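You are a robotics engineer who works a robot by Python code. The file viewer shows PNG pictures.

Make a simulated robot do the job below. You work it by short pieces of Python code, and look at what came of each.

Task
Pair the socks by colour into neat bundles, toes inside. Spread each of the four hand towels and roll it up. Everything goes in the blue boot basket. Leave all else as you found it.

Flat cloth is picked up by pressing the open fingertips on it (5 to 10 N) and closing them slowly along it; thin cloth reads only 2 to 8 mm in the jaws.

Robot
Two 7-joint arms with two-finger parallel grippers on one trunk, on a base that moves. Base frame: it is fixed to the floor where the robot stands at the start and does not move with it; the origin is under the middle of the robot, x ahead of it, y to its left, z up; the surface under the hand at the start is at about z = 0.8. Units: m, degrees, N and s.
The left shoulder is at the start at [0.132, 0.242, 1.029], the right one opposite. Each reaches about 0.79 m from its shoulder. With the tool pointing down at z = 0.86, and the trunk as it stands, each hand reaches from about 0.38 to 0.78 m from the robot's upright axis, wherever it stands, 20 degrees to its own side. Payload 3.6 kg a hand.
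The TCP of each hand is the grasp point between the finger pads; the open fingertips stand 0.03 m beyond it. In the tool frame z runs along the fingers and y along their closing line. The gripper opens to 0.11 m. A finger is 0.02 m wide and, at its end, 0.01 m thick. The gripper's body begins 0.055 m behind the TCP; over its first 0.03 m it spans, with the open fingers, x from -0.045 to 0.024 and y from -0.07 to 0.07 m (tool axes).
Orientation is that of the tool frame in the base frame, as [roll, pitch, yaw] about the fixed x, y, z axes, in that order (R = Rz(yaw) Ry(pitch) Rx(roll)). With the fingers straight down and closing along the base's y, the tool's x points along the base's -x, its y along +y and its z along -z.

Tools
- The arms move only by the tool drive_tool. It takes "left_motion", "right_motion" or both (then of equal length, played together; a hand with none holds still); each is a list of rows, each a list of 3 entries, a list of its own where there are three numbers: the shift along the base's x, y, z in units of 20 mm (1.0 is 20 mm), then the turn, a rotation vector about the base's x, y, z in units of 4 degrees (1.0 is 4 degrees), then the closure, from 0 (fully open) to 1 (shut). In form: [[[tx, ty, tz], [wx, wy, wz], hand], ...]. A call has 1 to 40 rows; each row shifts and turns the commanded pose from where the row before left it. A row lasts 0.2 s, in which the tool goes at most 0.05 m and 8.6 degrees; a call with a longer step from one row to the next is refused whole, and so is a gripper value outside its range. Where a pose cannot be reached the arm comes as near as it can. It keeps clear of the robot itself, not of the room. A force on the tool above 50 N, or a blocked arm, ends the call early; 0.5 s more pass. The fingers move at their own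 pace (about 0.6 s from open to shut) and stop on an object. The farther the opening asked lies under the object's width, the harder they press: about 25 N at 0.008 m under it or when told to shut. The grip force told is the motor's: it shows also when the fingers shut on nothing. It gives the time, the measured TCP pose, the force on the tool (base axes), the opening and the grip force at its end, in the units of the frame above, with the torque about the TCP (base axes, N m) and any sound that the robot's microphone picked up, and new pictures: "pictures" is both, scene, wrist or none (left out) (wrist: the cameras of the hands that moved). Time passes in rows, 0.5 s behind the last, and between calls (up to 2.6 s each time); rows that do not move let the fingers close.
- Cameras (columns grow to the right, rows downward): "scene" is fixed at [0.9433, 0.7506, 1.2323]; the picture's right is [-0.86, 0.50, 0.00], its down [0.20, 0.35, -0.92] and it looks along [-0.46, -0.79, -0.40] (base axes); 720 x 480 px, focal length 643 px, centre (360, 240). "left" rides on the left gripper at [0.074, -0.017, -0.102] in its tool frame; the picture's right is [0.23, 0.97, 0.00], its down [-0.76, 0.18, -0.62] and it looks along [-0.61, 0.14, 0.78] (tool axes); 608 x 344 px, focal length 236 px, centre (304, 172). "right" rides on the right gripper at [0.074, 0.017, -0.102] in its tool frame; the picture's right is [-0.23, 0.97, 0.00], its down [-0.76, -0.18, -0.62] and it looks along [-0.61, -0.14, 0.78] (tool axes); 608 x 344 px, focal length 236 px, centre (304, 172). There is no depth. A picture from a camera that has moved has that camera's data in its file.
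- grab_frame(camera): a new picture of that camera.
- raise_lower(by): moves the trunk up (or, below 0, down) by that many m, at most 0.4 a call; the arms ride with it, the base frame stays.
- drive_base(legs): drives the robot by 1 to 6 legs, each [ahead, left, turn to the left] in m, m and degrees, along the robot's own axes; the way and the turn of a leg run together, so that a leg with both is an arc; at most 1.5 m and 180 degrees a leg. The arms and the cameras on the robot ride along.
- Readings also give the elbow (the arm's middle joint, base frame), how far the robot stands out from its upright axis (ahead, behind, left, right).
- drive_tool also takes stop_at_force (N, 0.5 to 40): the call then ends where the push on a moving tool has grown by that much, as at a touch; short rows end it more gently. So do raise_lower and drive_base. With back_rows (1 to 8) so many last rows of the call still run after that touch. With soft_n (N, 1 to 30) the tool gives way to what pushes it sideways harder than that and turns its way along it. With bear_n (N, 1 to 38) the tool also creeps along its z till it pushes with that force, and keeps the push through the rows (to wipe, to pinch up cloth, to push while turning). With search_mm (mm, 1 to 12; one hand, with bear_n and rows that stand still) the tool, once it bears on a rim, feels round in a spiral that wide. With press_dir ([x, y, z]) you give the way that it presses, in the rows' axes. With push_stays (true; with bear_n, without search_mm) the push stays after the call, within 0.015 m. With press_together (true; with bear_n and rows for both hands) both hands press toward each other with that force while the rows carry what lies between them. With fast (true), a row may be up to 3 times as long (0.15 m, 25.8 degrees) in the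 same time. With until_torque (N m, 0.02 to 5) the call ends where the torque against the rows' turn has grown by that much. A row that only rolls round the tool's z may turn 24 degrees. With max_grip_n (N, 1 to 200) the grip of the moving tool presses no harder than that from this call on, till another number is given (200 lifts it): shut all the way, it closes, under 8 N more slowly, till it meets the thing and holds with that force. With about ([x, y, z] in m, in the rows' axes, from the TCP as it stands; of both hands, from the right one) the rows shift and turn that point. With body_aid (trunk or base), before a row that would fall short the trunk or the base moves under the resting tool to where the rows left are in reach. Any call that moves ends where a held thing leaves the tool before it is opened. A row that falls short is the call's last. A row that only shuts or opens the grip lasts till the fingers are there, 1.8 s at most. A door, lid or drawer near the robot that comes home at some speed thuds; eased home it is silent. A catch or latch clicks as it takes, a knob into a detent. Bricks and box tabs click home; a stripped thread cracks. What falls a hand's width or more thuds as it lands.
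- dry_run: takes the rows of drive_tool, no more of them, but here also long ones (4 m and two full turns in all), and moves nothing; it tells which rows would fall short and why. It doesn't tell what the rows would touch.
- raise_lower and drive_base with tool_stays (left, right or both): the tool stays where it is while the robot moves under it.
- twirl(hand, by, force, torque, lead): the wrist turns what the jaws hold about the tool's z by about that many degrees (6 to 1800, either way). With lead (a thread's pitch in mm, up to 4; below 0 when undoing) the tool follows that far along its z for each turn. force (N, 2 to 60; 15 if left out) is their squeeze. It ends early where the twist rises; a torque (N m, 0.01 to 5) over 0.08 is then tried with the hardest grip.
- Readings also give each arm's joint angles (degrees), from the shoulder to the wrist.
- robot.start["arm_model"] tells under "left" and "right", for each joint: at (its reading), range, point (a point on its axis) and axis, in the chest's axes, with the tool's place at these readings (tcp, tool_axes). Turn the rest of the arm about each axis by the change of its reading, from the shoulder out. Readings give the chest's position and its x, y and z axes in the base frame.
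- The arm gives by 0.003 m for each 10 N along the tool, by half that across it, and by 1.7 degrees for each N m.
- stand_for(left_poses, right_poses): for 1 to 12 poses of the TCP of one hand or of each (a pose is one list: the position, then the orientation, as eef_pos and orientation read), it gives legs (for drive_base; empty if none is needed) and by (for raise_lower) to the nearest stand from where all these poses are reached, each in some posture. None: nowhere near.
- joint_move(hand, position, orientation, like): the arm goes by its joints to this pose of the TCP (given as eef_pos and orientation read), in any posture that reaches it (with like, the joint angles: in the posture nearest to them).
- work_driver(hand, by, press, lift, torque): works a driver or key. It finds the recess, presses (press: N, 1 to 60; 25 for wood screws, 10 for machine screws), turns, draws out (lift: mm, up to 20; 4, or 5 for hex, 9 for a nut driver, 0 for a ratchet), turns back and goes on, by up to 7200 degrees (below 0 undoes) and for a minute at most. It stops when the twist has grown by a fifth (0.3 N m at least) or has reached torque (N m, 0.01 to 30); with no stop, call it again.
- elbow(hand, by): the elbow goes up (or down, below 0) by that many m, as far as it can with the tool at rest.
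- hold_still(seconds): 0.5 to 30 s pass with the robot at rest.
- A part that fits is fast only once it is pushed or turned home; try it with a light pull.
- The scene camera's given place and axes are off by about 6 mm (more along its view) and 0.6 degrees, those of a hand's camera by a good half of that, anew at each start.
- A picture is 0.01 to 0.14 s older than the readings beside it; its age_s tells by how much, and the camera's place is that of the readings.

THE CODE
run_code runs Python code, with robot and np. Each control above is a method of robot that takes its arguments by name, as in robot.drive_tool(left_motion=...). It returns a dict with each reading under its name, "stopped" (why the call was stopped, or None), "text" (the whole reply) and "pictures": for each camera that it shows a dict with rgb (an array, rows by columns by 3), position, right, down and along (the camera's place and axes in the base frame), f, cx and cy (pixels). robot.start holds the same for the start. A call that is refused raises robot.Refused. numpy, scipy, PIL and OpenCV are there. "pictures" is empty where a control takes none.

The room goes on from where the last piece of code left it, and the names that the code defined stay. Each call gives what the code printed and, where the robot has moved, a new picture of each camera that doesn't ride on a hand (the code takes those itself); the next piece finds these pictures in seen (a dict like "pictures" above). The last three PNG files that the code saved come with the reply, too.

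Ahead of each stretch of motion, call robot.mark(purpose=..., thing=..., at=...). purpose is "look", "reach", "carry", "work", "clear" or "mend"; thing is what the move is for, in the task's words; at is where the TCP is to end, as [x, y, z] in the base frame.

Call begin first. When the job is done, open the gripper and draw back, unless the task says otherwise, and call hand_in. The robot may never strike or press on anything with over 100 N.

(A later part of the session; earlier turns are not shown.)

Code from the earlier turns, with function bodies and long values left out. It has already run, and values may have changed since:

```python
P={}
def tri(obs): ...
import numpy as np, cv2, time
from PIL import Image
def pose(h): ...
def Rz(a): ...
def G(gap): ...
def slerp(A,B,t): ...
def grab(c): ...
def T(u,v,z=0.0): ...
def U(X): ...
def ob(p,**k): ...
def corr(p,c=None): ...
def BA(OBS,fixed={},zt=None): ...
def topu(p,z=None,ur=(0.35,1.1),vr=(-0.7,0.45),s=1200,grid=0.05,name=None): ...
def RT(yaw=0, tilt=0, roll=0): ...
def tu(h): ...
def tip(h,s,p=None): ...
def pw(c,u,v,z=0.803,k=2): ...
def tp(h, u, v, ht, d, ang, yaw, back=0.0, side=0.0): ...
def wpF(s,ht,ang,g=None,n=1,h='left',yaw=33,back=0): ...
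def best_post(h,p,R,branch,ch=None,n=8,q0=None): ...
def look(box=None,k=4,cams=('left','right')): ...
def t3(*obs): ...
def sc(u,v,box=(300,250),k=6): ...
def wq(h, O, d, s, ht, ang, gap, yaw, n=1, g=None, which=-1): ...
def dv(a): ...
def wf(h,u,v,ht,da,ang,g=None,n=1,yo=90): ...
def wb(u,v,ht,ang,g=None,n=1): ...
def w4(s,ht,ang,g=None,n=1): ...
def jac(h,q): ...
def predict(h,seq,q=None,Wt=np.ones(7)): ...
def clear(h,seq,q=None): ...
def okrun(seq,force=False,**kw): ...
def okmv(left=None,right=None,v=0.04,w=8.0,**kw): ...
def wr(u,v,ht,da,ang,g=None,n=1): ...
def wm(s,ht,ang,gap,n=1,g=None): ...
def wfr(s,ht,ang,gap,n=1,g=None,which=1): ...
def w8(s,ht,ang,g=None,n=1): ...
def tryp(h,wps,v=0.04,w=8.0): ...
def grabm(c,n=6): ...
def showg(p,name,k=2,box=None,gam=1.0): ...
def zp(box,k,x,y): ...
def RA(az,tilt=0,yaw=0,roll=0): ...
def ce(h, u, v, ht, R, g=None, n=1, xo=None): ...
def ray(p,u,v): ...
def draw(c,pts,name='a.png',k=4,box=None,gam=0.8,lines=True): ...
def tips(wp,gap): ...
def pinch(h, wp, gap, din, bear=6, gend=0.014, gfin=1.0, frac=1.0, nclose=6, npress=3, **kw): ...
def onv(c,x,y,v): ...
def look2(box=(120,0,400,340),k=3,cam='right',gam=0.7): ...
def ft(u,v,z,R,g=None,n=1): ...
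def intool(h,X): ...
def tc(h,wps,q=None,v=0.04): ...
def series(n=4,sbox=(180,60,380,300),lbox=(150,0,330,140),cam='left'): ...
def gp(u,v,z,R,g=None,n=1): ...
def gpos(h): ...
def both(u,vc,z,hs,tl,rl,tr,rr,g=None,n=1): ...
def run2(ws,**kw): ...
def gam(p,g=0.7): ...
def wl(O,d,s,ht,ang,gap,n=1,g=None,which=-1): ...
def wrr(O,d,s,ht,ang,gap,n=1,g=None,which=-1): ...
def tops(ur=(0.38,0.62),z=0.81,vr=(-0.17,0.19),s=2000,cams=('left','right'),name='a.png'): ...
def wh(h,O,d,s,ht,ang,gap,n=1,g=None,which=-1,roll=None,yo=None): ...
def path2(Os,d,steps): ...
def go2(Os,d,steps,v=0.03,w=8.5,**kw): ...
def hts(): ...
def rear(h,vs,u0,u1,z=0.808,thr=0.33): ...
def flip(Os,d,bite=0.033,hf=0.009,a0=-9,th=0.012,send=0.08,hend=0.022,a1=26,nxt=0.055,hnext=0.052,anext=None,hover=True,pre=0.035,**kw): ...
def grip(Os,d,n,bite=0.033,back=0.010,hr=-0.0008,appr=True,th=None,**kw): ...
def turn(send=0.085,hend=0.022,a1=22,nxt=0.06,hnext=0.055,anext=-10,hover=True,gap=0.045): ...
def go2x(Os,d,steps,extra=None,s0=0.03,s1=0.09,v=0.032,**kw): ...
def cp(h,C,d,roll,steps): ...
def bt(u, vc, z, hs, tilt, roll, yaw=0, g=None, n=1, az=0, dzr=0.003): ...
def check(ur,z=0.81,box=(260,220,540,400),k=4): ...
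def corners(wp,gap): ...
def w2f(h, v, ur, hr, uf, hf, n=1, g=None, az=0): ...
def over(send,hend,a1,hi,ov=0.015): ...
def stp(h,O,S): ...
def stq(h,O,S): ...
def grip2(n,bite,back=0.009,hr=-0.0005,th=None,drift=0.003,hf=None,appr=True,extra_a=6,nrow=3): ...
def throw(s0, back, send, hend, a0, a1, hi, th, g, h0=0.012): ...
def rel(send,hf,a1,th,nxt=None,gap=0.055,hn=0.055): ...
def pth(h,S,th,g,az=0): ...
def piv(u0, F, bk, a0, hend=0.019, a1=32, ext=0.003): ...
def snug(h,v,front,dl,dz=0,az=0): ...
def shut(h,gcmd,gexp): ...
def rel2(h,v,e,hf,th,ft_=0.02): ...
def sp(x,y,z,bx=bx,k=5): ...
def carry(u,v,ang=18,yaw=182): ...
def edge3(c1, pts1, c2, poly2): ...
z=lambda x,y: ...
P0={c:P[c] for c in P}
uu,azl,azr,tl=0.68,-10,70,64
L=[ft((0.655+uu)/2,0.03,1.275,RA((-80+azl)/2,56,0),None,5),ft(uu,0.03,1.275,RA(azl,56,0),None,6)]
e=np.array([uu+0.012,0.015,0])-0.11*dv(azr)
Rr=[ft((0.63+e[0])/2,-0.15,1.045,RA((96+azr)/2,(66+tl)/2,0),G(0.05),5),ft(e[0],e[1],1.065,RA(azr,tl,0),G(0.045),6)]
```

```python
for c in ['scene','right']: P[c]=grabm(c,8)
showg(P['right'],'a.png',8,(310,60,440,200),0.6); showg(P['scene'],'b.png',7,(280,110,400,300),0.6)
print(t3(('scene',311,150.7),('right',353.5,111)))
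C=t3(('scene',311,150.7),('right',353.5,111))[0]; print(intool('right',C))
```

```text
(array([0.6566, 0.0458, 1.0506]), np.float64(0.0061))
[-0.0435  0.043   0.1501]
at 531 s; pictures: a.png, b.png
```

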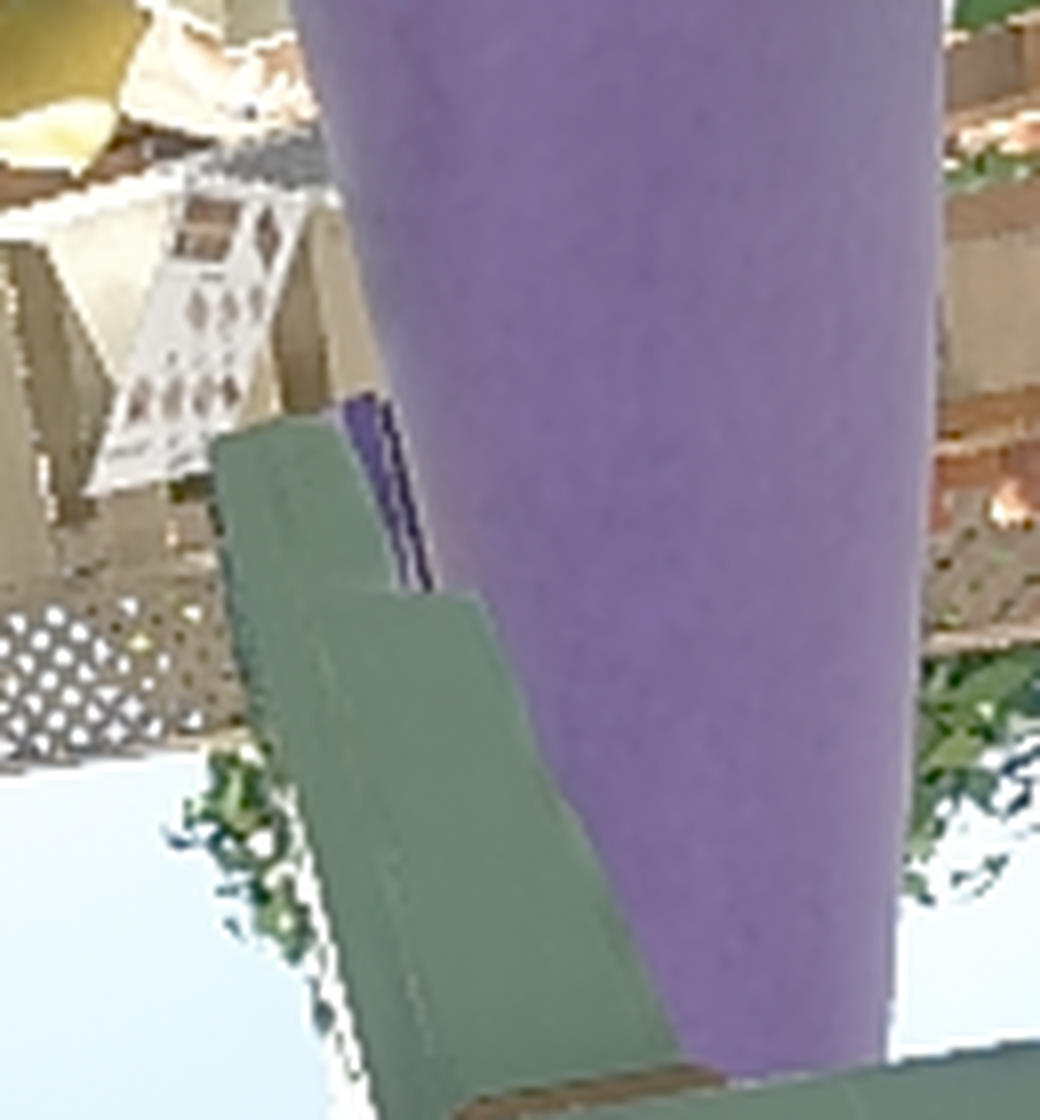

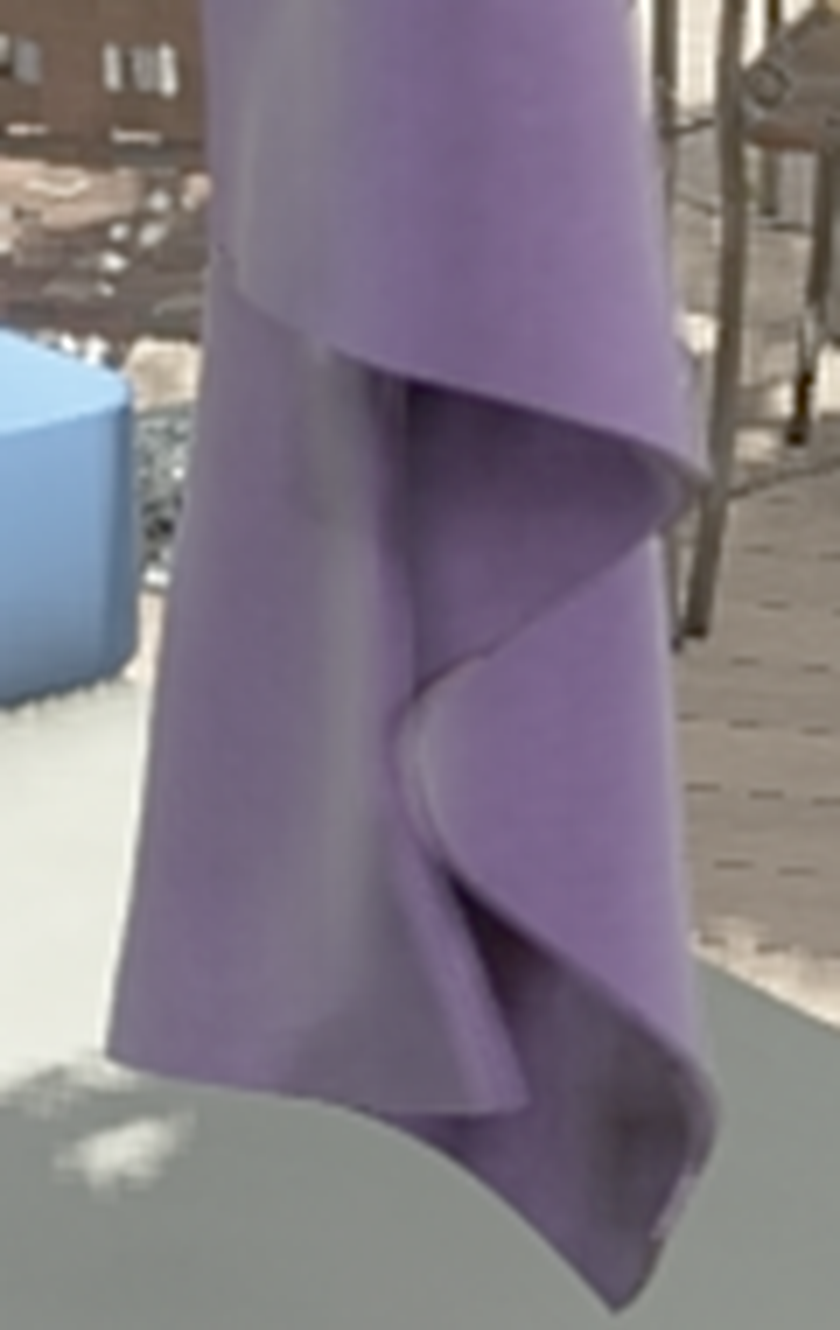

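```python
def moved(p,c0,c1,ang):
    q=dict(corr(p)); Rm=Rz(ang)
    q['position']=Rm.apply(np.array(q['position'])-T(*c0))+T(*c1)
    for k in ('right','down','along'): q[k]=Rm.apply(q[k])
    return q
r0=moved(P0['right'],(0.655,0.03,0),(0.68,0.03,0),70); s0=moved(P0['scene'],(0.655,0.03,0),(0.68,0.03,0),70)
def tr(*o):
    X,res=tri(list(o)); return U(X).round(4),np.round(res,4)
r1=corr(P['right']); s1=corr(P['scene'])
print('C',tr((r0,220+527/6,828/6),(r1,357.3,109.4),(s1,311.7,145.7)), tr((r0,220+527/6,828/6),(r1,357.3,109.4)))
print('D',tr((r0,220+163/6,440/6),(s1,280+525/7,110+1105/7),(s0,150+422/3,795/3)))
print('B',tr((r0,220+377/6,112/6),(s1,280+620/7,110+1310/7),(s0,150+727/3,1050/3)))
print('fold C',tr((r0,220+205/6,835/6),(s1,280+700/7,110+490/7),(s0,150+352/3,490/3)))
print('fold D',tr((r0,220+595/6,187/6),(s1,280+110/7,110+1055/7)))
```

```text
C (array([0.6409, 0.0157, 1.051 ]), array([0.0053, 0.0039, 0.0089])) (array([0.6407, 0.0129, 1.0552]), array([0.0003, 0.0003]))
D (array([0.6492, 0.0997, 0.9311]), array([0.0083, 0.0092, 0.0083]))
B (array([0.564 , 0.0409, 0.8357]), array([0.0091, 0.0079, 0.0071]))
fold C (array([0.6435, 0.1286, 1.0433]), array([0.0134, 0.0141, 0.0176]))
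fold D (array([ 0.6343, -0.0314,  0.8927]), array([0.0129, 0.0129]))
at 531 s; pictures: none, as the robot has not moved
```

```python
for x,y in [(378,395),(400,400),(350,250),(315,100),(290,0),(945,0),(925,600)]:
    print((x,y),[onv('right',310+x/8,60+y/8,v) for v in (0.0,0.015,0.03)])
print(U(pose('right')[0]+pose('right')[1].apply([0,0,0.03])))
for c in corners(pose('right'),0.0443): print(c.round(3))
```

```text
(378, 395) [array([0.638, 0.   , 1.055]), array([0.641, 0.015, 1.055]), array([0.645, 0.03 , 1.055])]
(400, 400) [array([0.635, 0.   , 1.056]), array([0.639, 0.015, 1.056]), array([0.642, 0.03 , 1.056])]
(350, 250) [array([0.638, 0.   , 1.039]), array([0.642, 0.015, 1.038]), array([0.645, 0.03 , 1.037])]
(315, 100) [array([0.639, 0.   , 1.023]), array([0.643, 0.015, 1.021]), array([0.646, 0.03 , 1.018])]
(290, 0) [array([0.64 , 0.   , 1.013]), array([0.644, 0.015, 1.009]), array([0.647, 0.03 , 1.006])]
(945, 0) [array([0.579, 0.   , 1.031]), array([0.579, 0.015, 1.029]), array([0.578, 0.03 , 1.027])]
(925, 600) [array([0.586, 0.   , 1.087]), array([0.586, 0.015, 1.089]), array([0.586, 0.03 , 1.091])]
[ 0.65382464 -0.08824135  1.06430191]
[[ 0.634 -0.077  1.072]
 [ 0.632 -0.084  1.056]
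 [ 0.624 -0.082  1.056]
 [ 0.626 -0.074  1.072]]
[[ 0.676 -0.092  1.072]
 [ 0.673 -0.1    1.056]
 [ 0.681 -0.102  1.056]
 [ 0.684 -0.095  1.072]]
at 531 s; pictures: none, as the robot has not moved
```

```python
Rg=RA(70,66,0)
W=[ft(0.671,-0.02,1.028,Rg,G(0.04),3),ft(0.676,0.02,1.018,Rg,G(0.04),2),ft(0.662,0.034,1.018,Rg,G(0.04),2),ft(0.635,0.043,1.020,Rg,G(0.04),3)]
robot.mark(purpose='reach',thing='purple hand towel, second corner',at=list(W[-1][0]))
okmv(right=W)
for c in ['scene','left','right']: P[c]=grabm(c,3)
showg(P['right'],'a.png',3,(150,0,470,260),0.7); showg(P['scene'],'b.png',4,(240,30,460,330),0.7)
```

```text
right clear {'table': np.float64(0.226), 'basket': np.float64(0.152), 'tray': np.float64(0.527)} elbow zmin 1.126
DRY 10 every row is in reach
t=533.3 stopped=None
 right: [0.6164, 0.1098, 1.0325] [-179.4, 66.1, -100.7] F=[-0.1, -1.6, -1.1] gap=0.0414 gf=0.1 q=[145.5, 31.2, -119.3, 111.3, -44.8, 8.1, 156.7]
 right joints allow a turn about the tool's z of: [130.0, -350.0]
at 534 s; pictures: scene, a.png, b.png
```

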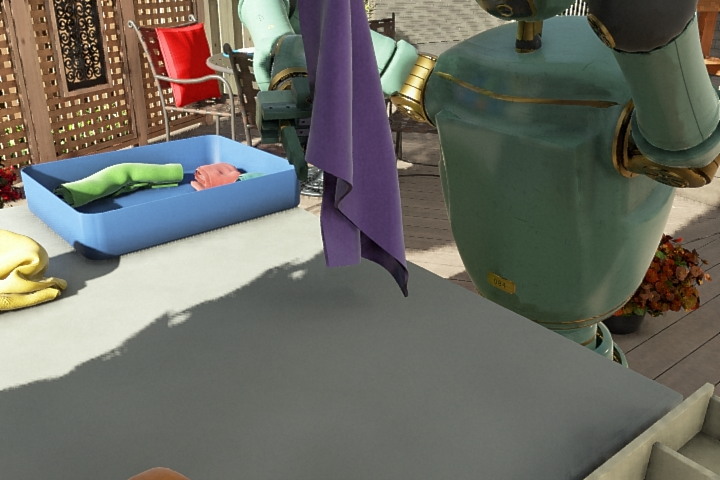

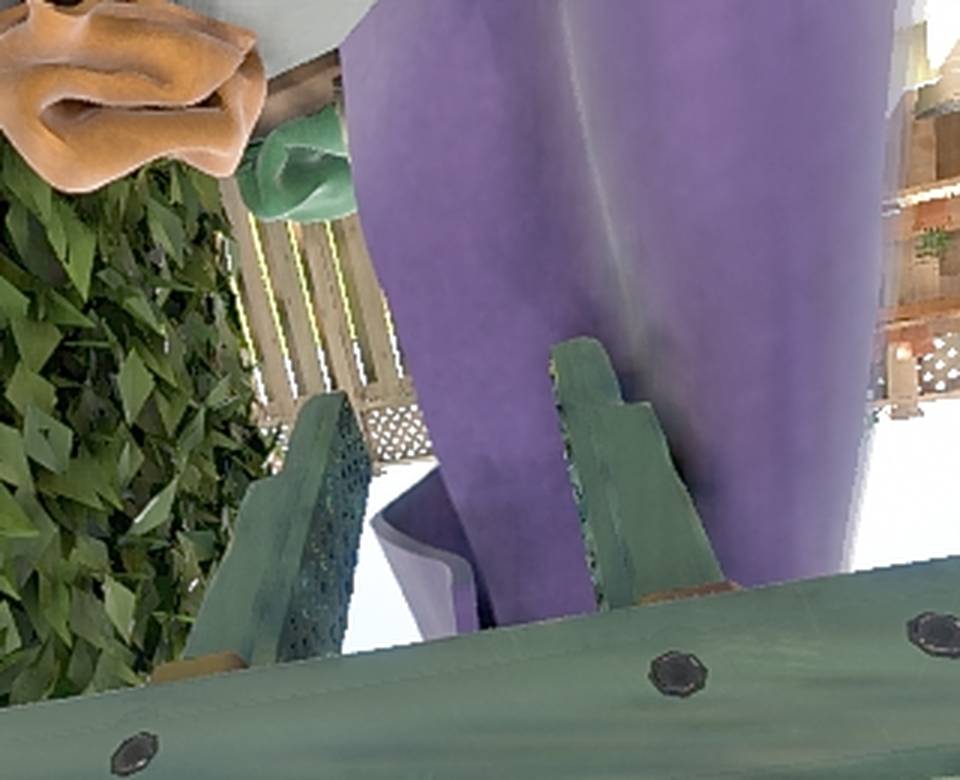

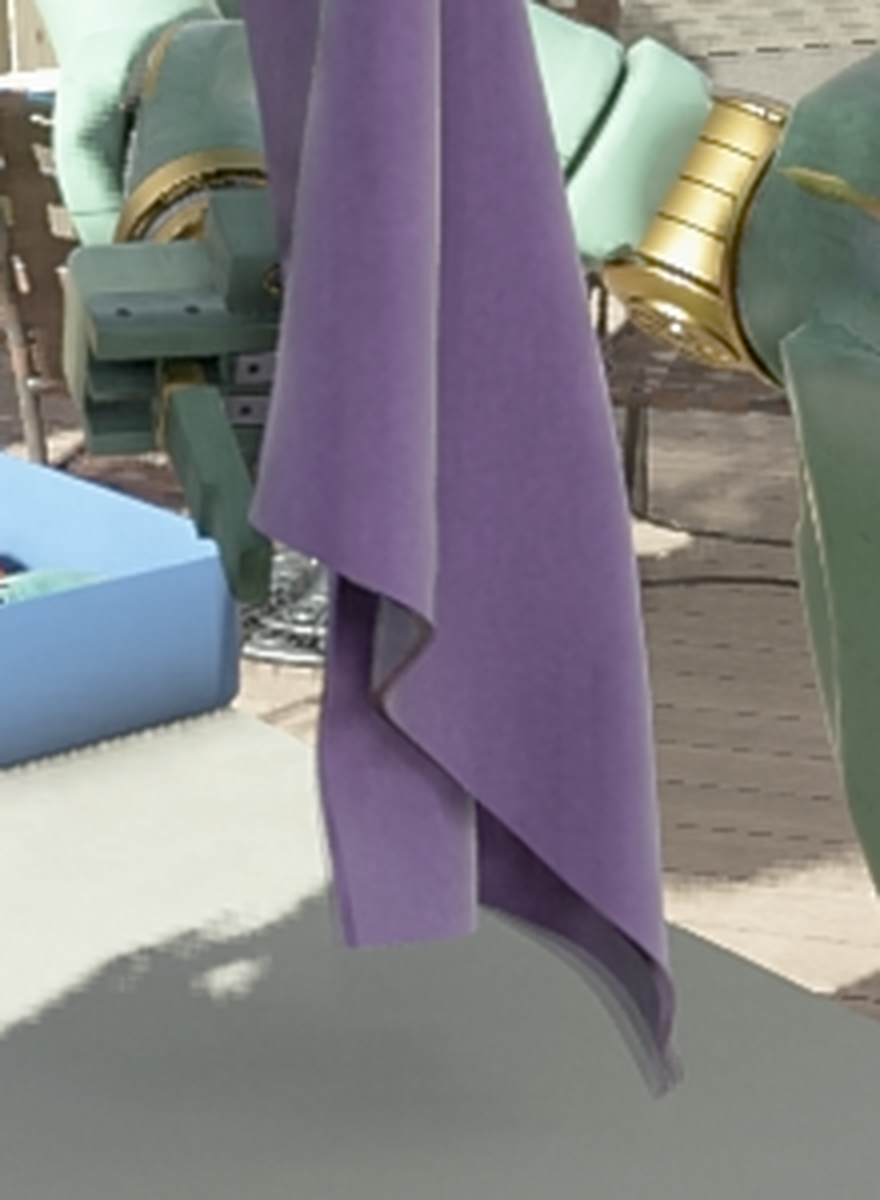

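```python
for c in ['scene','right']: P[c]=grabm(c,4)
showg(P['right'],'a.png',7,(230,90,400,230),0.6); showg(P['scene'],'b.png',6,(250,60,400,230),0.6)
for z in (1.045,1.05,1.055,1.06):
    X=pw('right',150+463/3,558/3,z,1); print(z,X.round(3),intool('right',X), pw('right',150+373/3,520/3,z,1).round(3))
print(t3(('right',150+373/3,520/3),('scene',240+252/4,30+525/4)))
print(U(corr(P['right'])['position']))
```

```text
1.045 [0.629 0.022 1.045] [-0.014  -0.0009  0.0007] [0.67  0.055 1.045]
1.05 [0.637 0.037 1.05 ] [-0.0252 -0.0035  0.0137] [0.683 0.074 1.05 ]
1.055 [0.645 0.051 1.055] [-0.0364 -0.0062  0.0266] [0.697 0.093 1.055]
1.06 [0.653 0.066 1.06 ] [-0.0476 -0.0088  0.0396] [0.71  0.112 1.06 ]
(array([0.7333, 0.1409, 1.0687]), np.float64(0.0021))
[ 0.56932406 -0.08553563  1.00799088]
at 536 s; pictures: a.png, b.png
```

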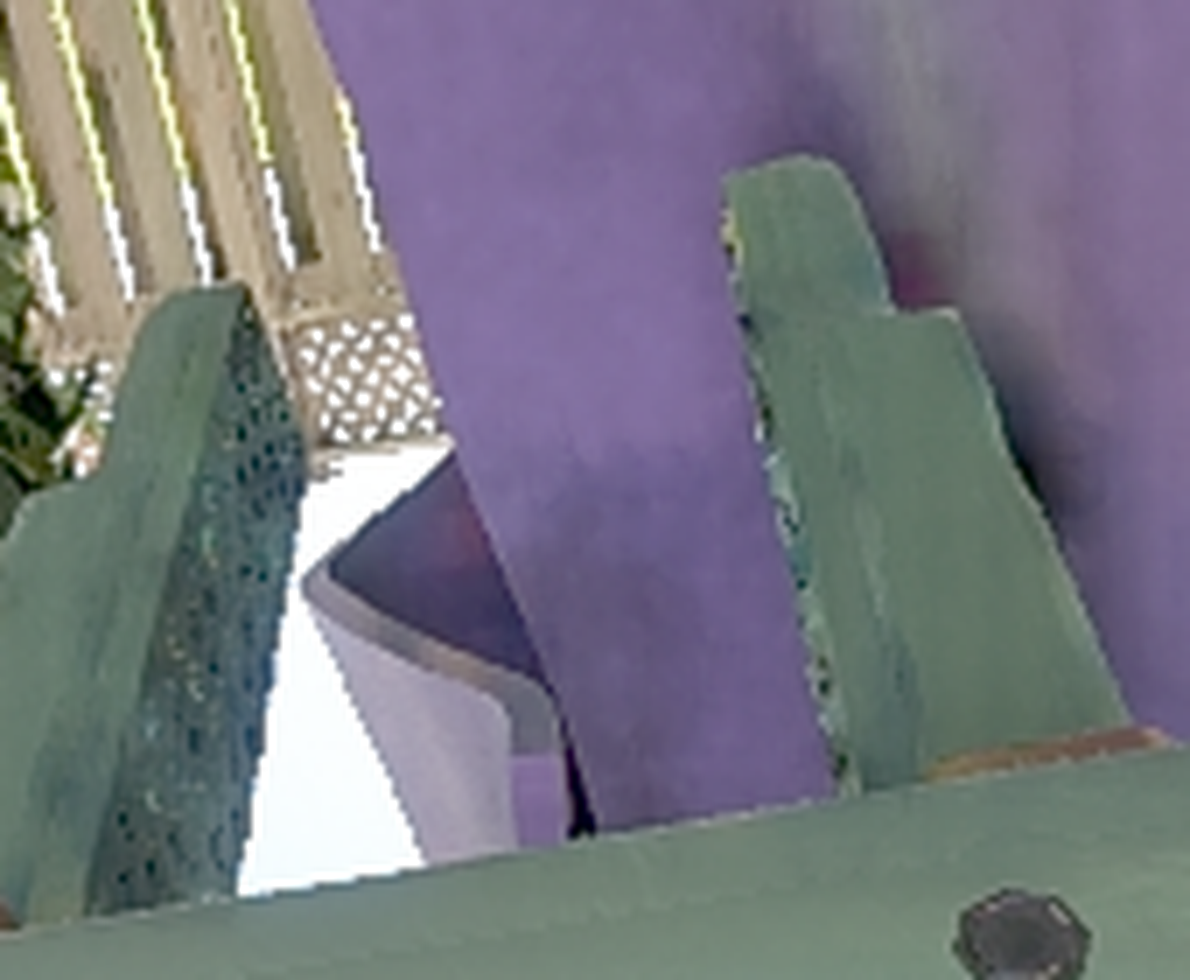

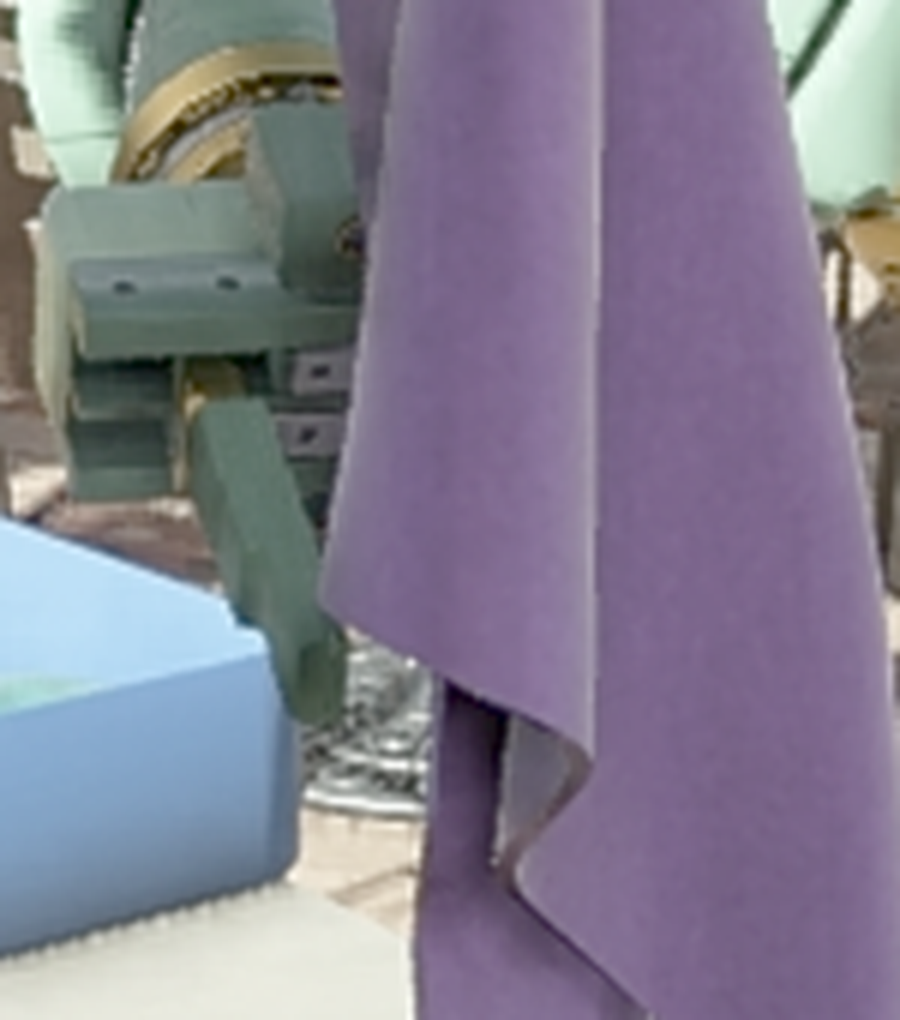

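```python
X=pw('right',306.4,197.9,1.052,1); print(X,intool('right',X))
W=[ft(0.635,0.042,1.055,Rg,G(0.036),3)]
okmv(right=W)
for c in ['scene','right']: P[c]=grabm(c,3)
showg(P['right'],'a.png',6,(230,40,400,230),0.6); showg(P['scene'],'b.png',6,(250,60,400,230),0.6)
```

```text
[0.62920562 0.02209348 1.052     ] [-0.0205 -0.0013 -0.002 ]
right clear {'table': np.float64(0.238), 'basket': np.float64(0.179), 'tray': np.float64(0.533)} elbow zmin 1.186
DRY 3 every row is in reach
t=537.0 stopped=None
 right: [0.6156, 0.1103, 1.0671] [-179.4, 66.0, -100.7] F=[0.0, -1.8, -1.0] gap=0.0374 gf=0.1 q=[148.2, 31.5, -116.6, 109.1, -43.4, 13.6, 155.7]
 right joints allow a turn about the tool's z of: [120.0, -350.0]
at 538 s; pictures: scene, a.png, b.png
```

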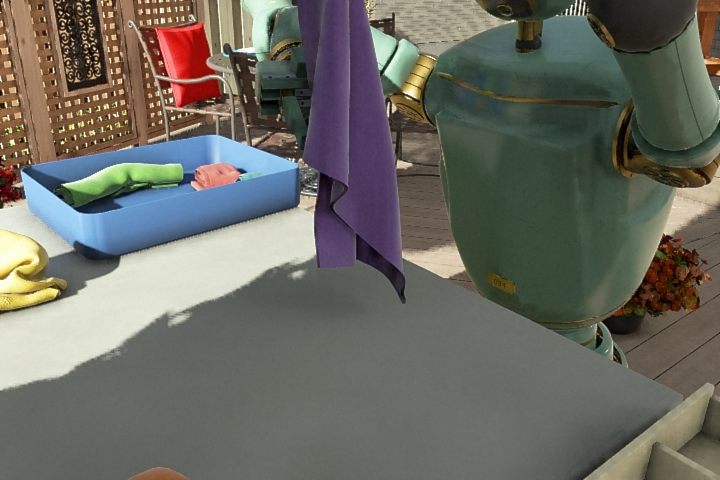

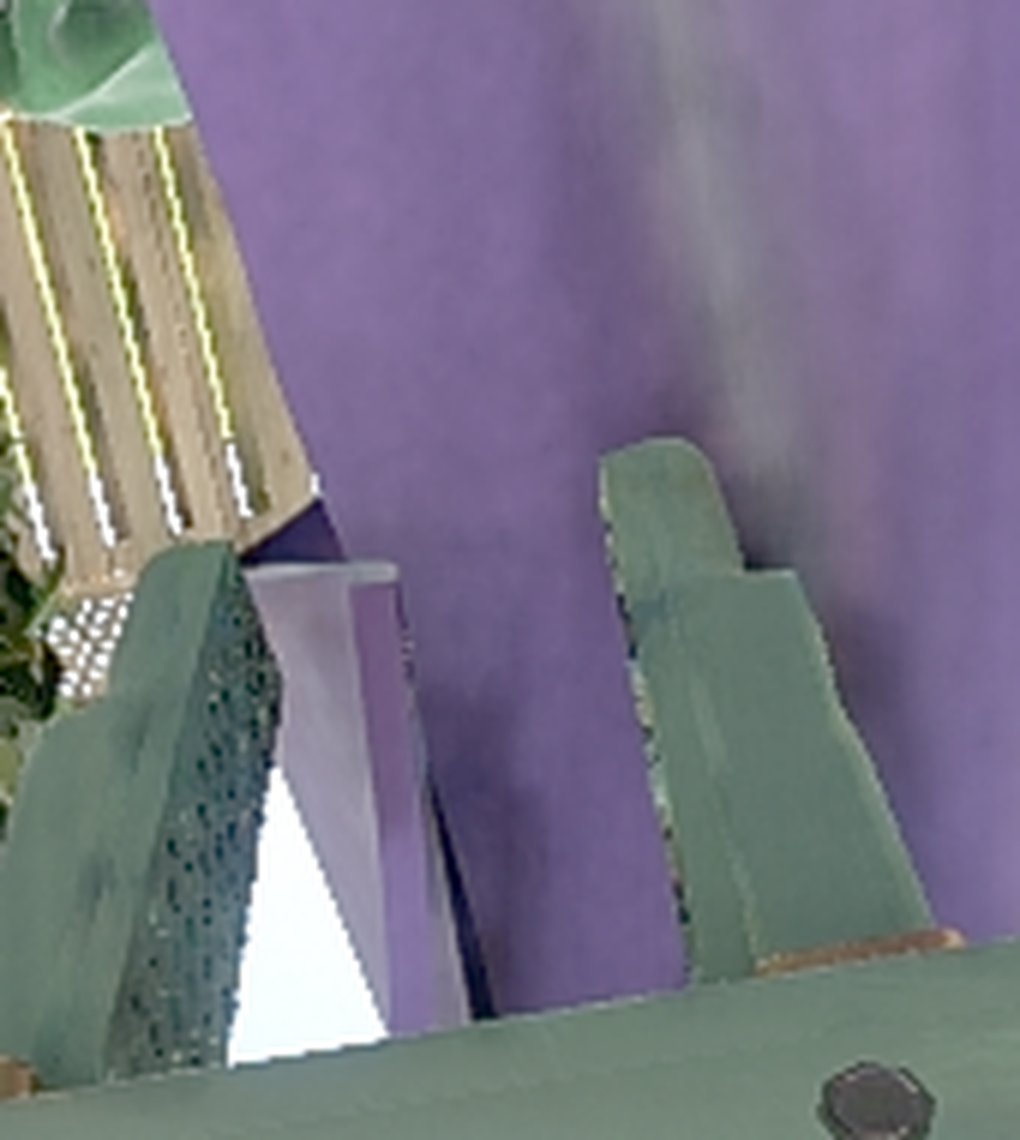

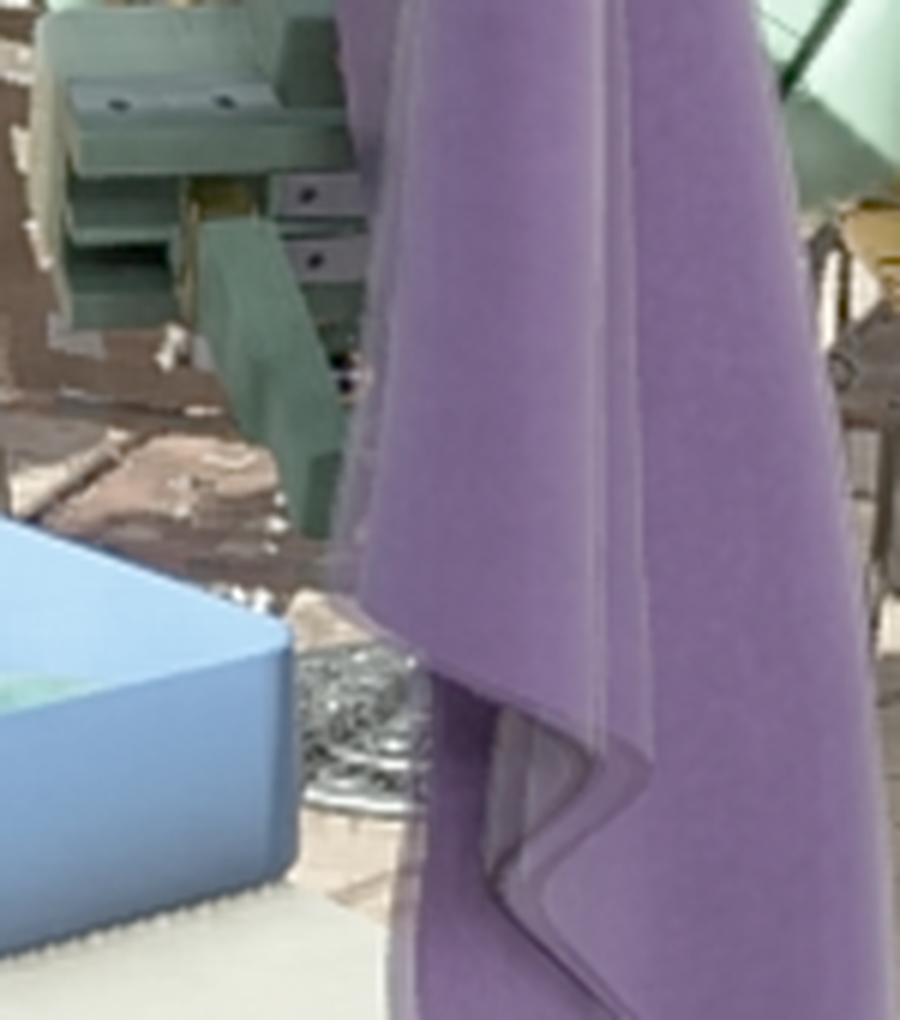

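```python
p=corr(P['right']); o=U(p['position']); d=U(ray(p,292.5,136.3)); d/=np.linalg.norm(d)
for s in (0.11,0.12,0.13): print((o+d*s).round(3),intool('right',o+d*s))
W=[ft(0.639,0.042,1.058,Rg,G(0.014),2),ft(0.639,0.042,1.058,Rg,1.0,2)]
okmv(right=W)
for c in ['scene','right']: P[c]=grab(c)
showg(P['right'],'a.png',6,(230,40,400,230),0.6); showg(P['scene'],'b.png',6,(250,60,400,230),0.6)
```

```text
[0.622 0.011 1.051] [ 0.0172  0.0009 -0.    ]
[0.627 0.019 1.052] [ 0.0125 -0.0007  0.0086]
[0.632 0.028 1.053] [ 0.0078 -0.0023  0.0173]
right clear {'table': np.float64(0.239), 'basket': np.float64(0.181), 'tray': np.float64(0.544)} elbow zmin 1.192
DRY 4 every row is in reach
t=540.5 stopped=None
 right: [0.6204, 0.1101, 1.0701] [179.1, 66.1, -102.5] F=[-0.2, -1.3, -1.0] gap=0.0029 gf=23.6 q=[147.8, 31.5, -116.0, 108.1, -43.1, 14.6, 155.3]
 right joints allow a turn about the tool's z of: [110.0, -350.0]
at 541 s; pictures: scene, a.png, b.png
```

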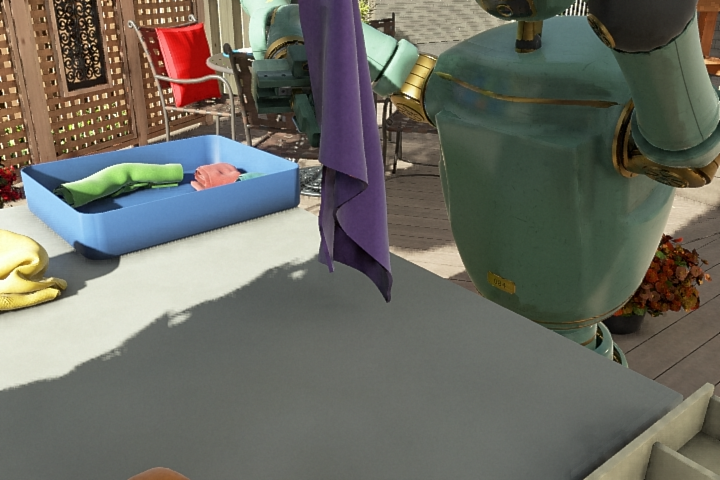

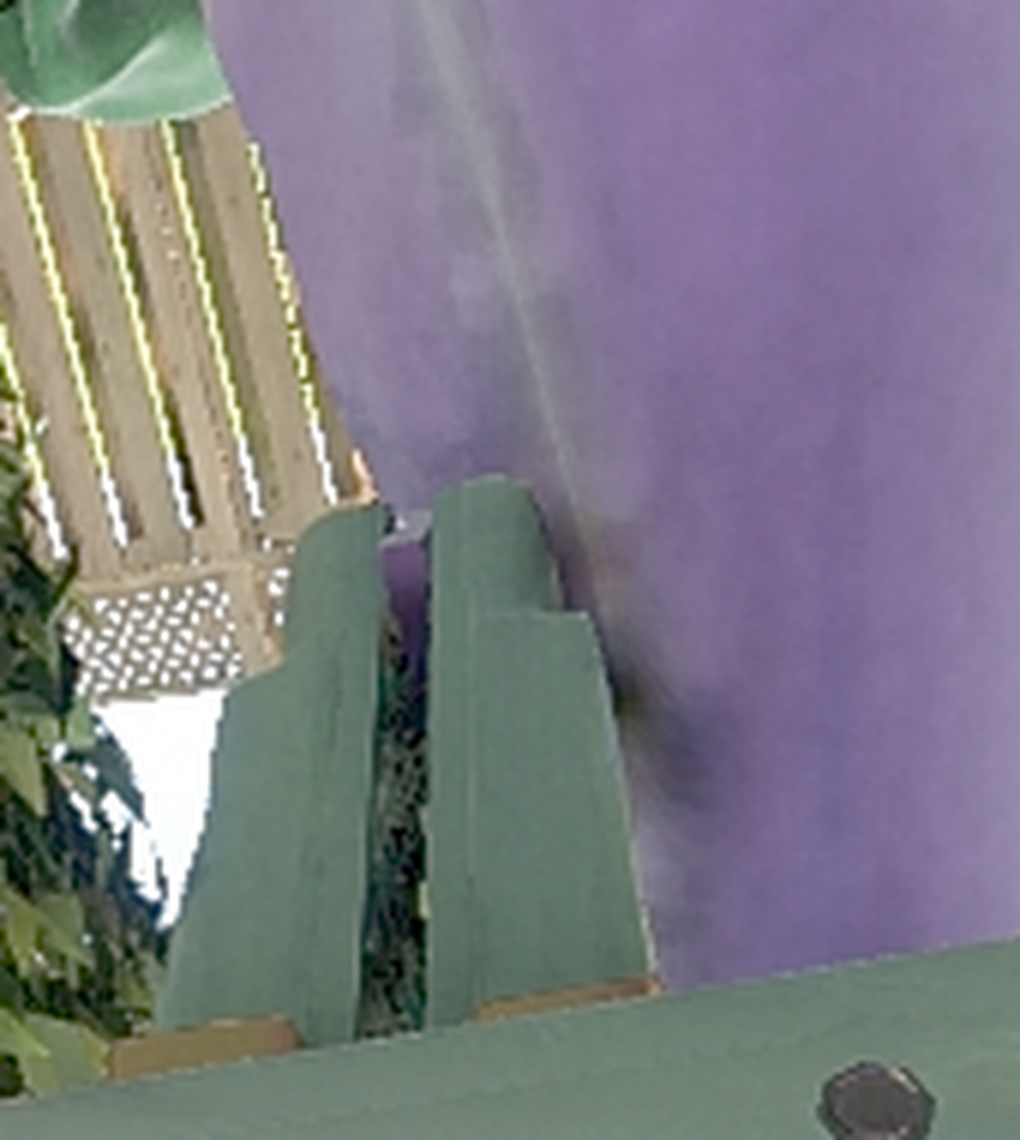

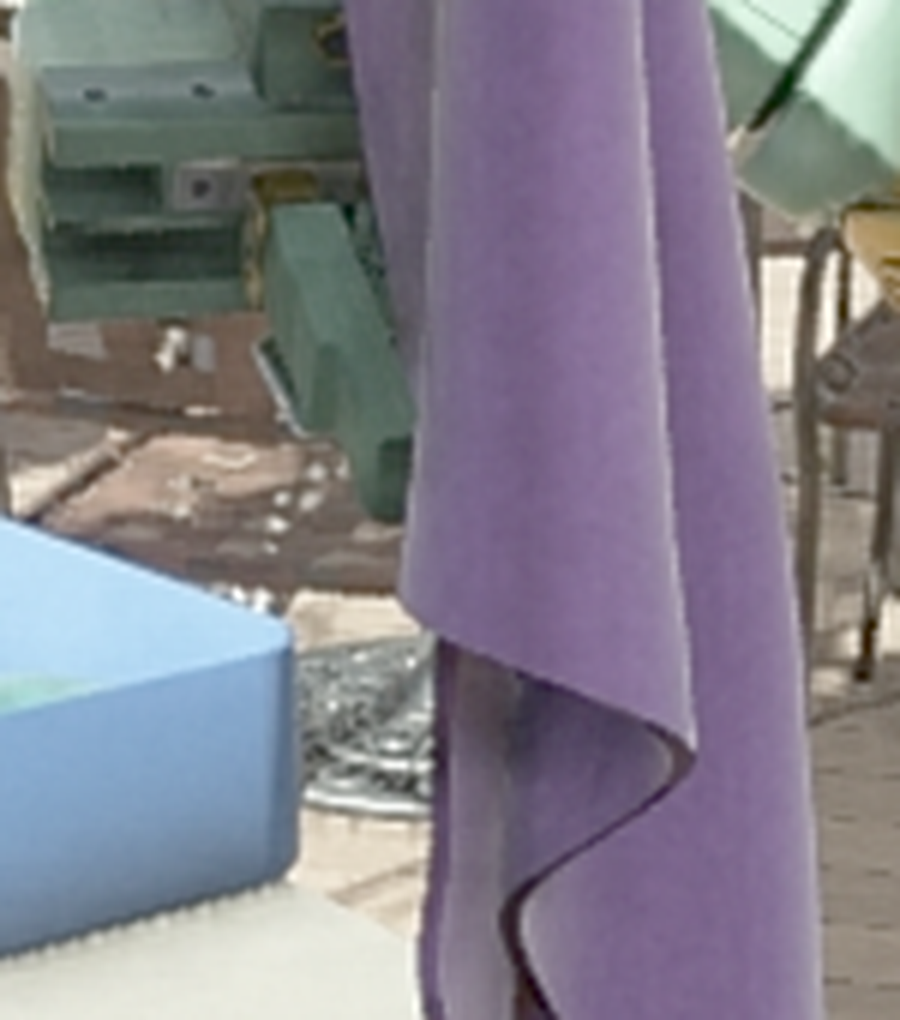

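```python
e=bt(0.83,0.0,1.215,0.101,52,30)
m=bt(0.765,0.0,1.21,0.097,28,42)
L=[ft(0.69,0.05,1.27,RA(-28,56,0),None,3),ft(0.72,0.078,1.25,RA(-56,54,0),None,4),ft(0.765,0.095,1.228,m[0][1],None,4),e[0][:3]+(4,)]
Rr=[ft(0.672,-0.03,1.085,RA(78,62,0),None,3),ft(0.72,-0.087,1.15,RA(82,54,0),None,4),ft(0.765,-0.10,1.20,m[1][1],None,4),e[1][:3]+(4,)]
tc('left',L); tc('right',Rr)
robot.mark(purpose='work',thing='purple hand towel, spread it',at=list(e[1][0]))
okmv(left=L,right=Rr)
for c in ['scene','left','right']: P[c]=grab(c)
showg(P['scene'],'b.png',2,None,0.7); showg(P['left'],'a.png',2,None,0.7); showg(P['right'],'c.png',2,None,0.7)
```

```text
{'table': 0.211, 'basket': 0.582, 'tray': 0.194} ez 1.112 q [ 120.   12.  -38.   60.   83. -105.   -7.] err 0.0
{'table': 0.232, 'basket': 0.162, 'tray': 0.573} ez 1.149 q [ 156.   15. -120.   57.  -75.   56.  129.] err 0.0
left clear {'table': np.float64(0.211), 'basket': np.float64(0.582), 'tray': np.float64(0.194)} elbow zmin 1.112
right clear {'table': np.float64(0.232), 'basket': np.float64(0.162), 'tray': np.float64(0.573)} elbow zmin 1.149
DRY 15 every row is in reach
t=544.4 stopped=None
 left: [0.7817, 0.2234, 1.2312] [128.0, 31.1, 97.5] F=[2.9, -14.8, 0.5] gap=0.0036 gf=24.7 q=[120.5, 12.3, -38.9, 60.1, 84.2, -103.2, -7.6]
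 right: [0.8124, 0.0162, 1.2333] [-128.3, 29.6, -80.8] F=[-2.0, 11.9, -2.0] gap=0.0032 gf=23.8 q=[156.0, 14.3, -119.4, 56.4, -74.9, 57.1, 128.1]
 left joints allow a turn about the tool's z of: [160.0, -180.0] | right joints allow a turn about the tool's z of: [40.0, -300.0]
at 545 s; pictures: scene, b.png, a.png, c.png
```

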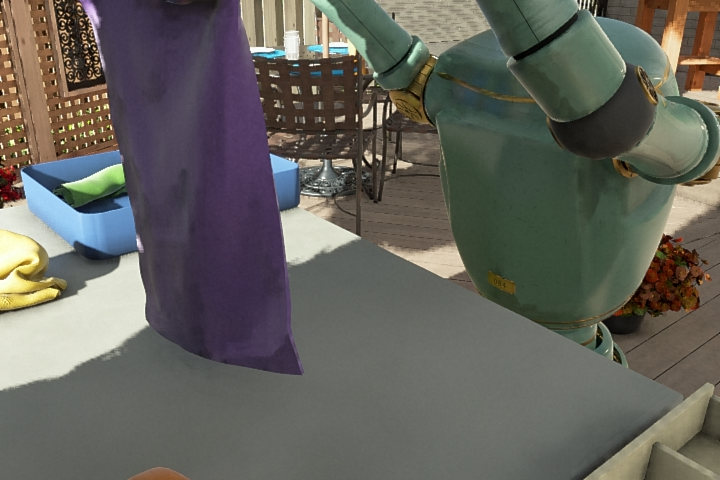

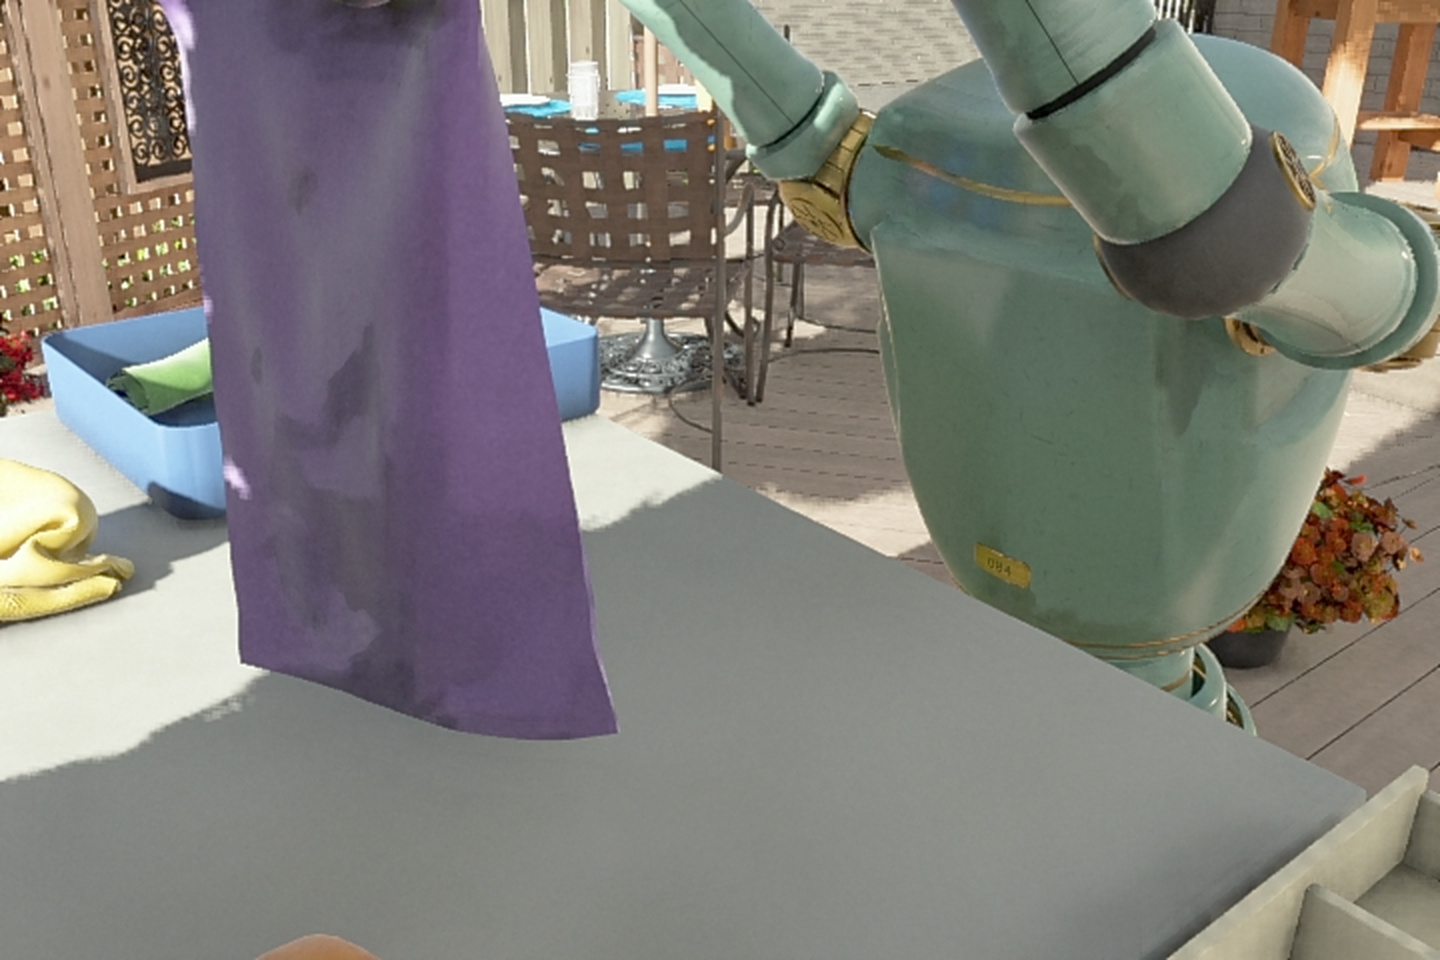

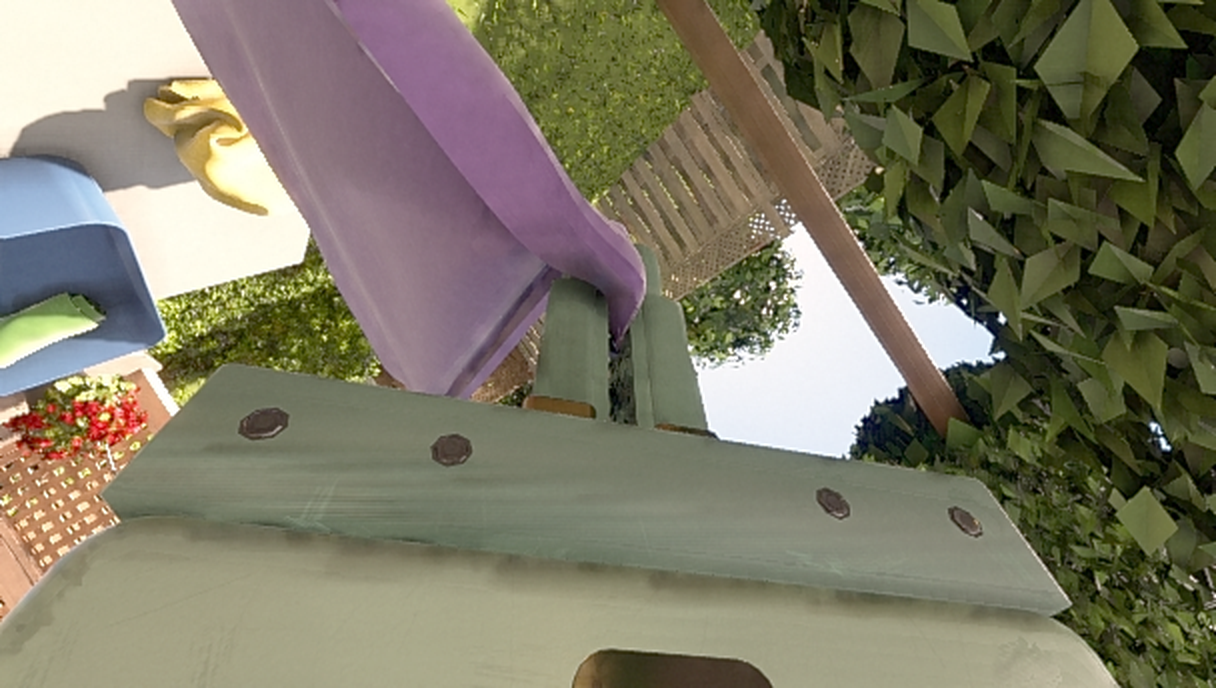

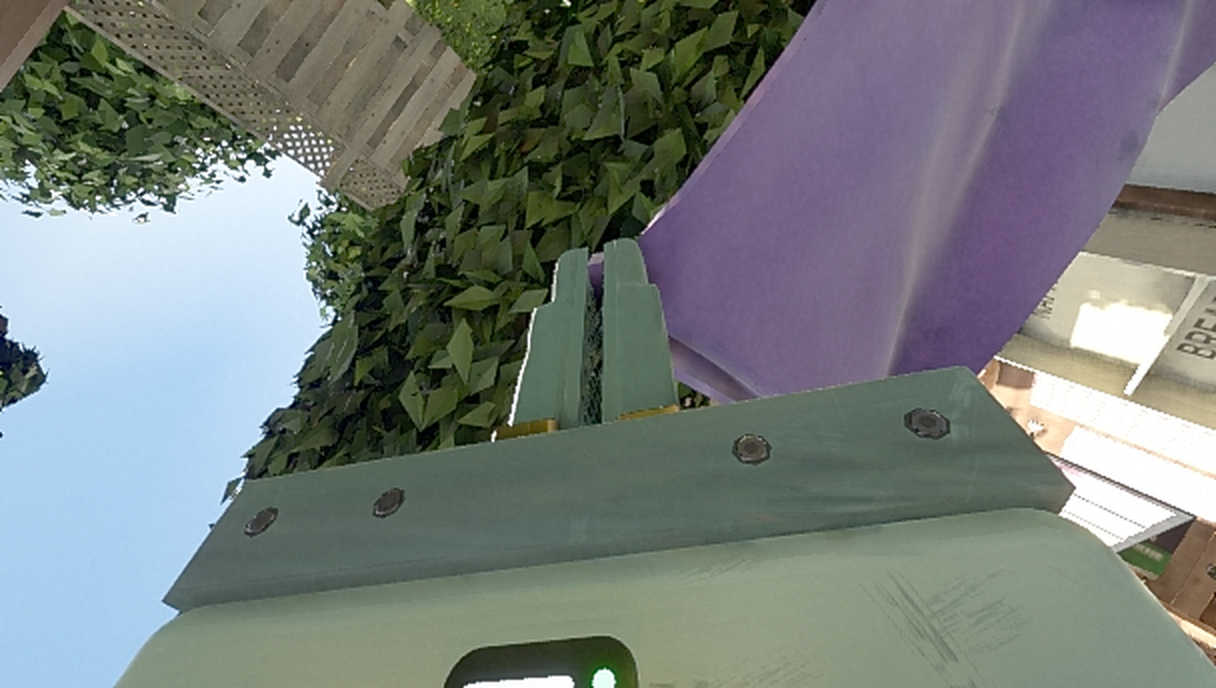

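```python
print(onv('scene',120,331,-0.11),onv('scene',308.5,366.5,0.10))
ws=[bt(0.782,0,1.165,0.096,50,28,0,None,2),bt(0.62,0,1.0,0.096,28,18,0,None,6),bt(0.492,0,0.868,0.097,8,9,-4,None,5),bt(0.452,0,0.818,0.098,0,6,-5,None,3)]
tc('left',[w[0] for w in ws]); tc('right',[w[1] for w in ws])
robot.mark(purpose='work',thing='purple hand towel, spread it flat',at=list(ws[-1][1][0]))
run2(ws,v=0.045)
for c in ['scene','left','right']: P[c]=grab(c)
showg(P['scene'],'b.png',2,None,0.7); tops((0.38,0.9),0.803,(-0.2,0.2),1400)
Image.fromarray(topu(gam(P['scene']),0.803,(0.38,0.9),(-0.2,0.2),1600,0.05)).save('c.png')
```

```text
[ 0.845 -0.11   0.816] [0.71  0.1   0.818]
{'table': 0.105, 'basket': 0.457, 'tray': 0.043} ez 0.963 q [  92.   38.  -71.  138.  130. -123.   45.] err 0.0
{'table': 0.18, 'basket': 0.193, 'tray': 0.477} ez 1.227 q [ 154.   20. -132.  135.  -81.   48.  163.] err 0.0
left clear {'table': np.float64(0.105), 'basket': np.float64(0.457), 'tray': np.float64(0.043)} elbow zmin 0.963
right clear {'table': np.float64(0.18), 'basket': np.float64(0.193), 'tray': np.float64(0.477)} elbow zmin 1.227
DRY 16 every row is in reach
t=548.6 stopped=None
 left: [0.4326, 0.169, 0.8498] [178.5, 6.3, 93.9] F=[5.3, -21.5, 1.3] gap=0.0036 gf=24.5 q=[94.1, 39.2, -72.1, 138.9, 128.5, -121.0, 44.7]
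 right: [0.4646, -0.0325, 0.8529] [-178.6, 6.5, -76.7] F=[-5.6, 20.9, -2.0] gap=0.0029 gf=23.9 q=[137.3, 30.9, -114.8, 135.9, -99.9, 70.8, 163.6]
 left joints allow a turn about the tool's z of: [240.0, -180.0] | right joints allow a turn about the tool's z of: [10.0, -330.0]
at 549 s; pictures: scene, b.png, a.png, c.png
```

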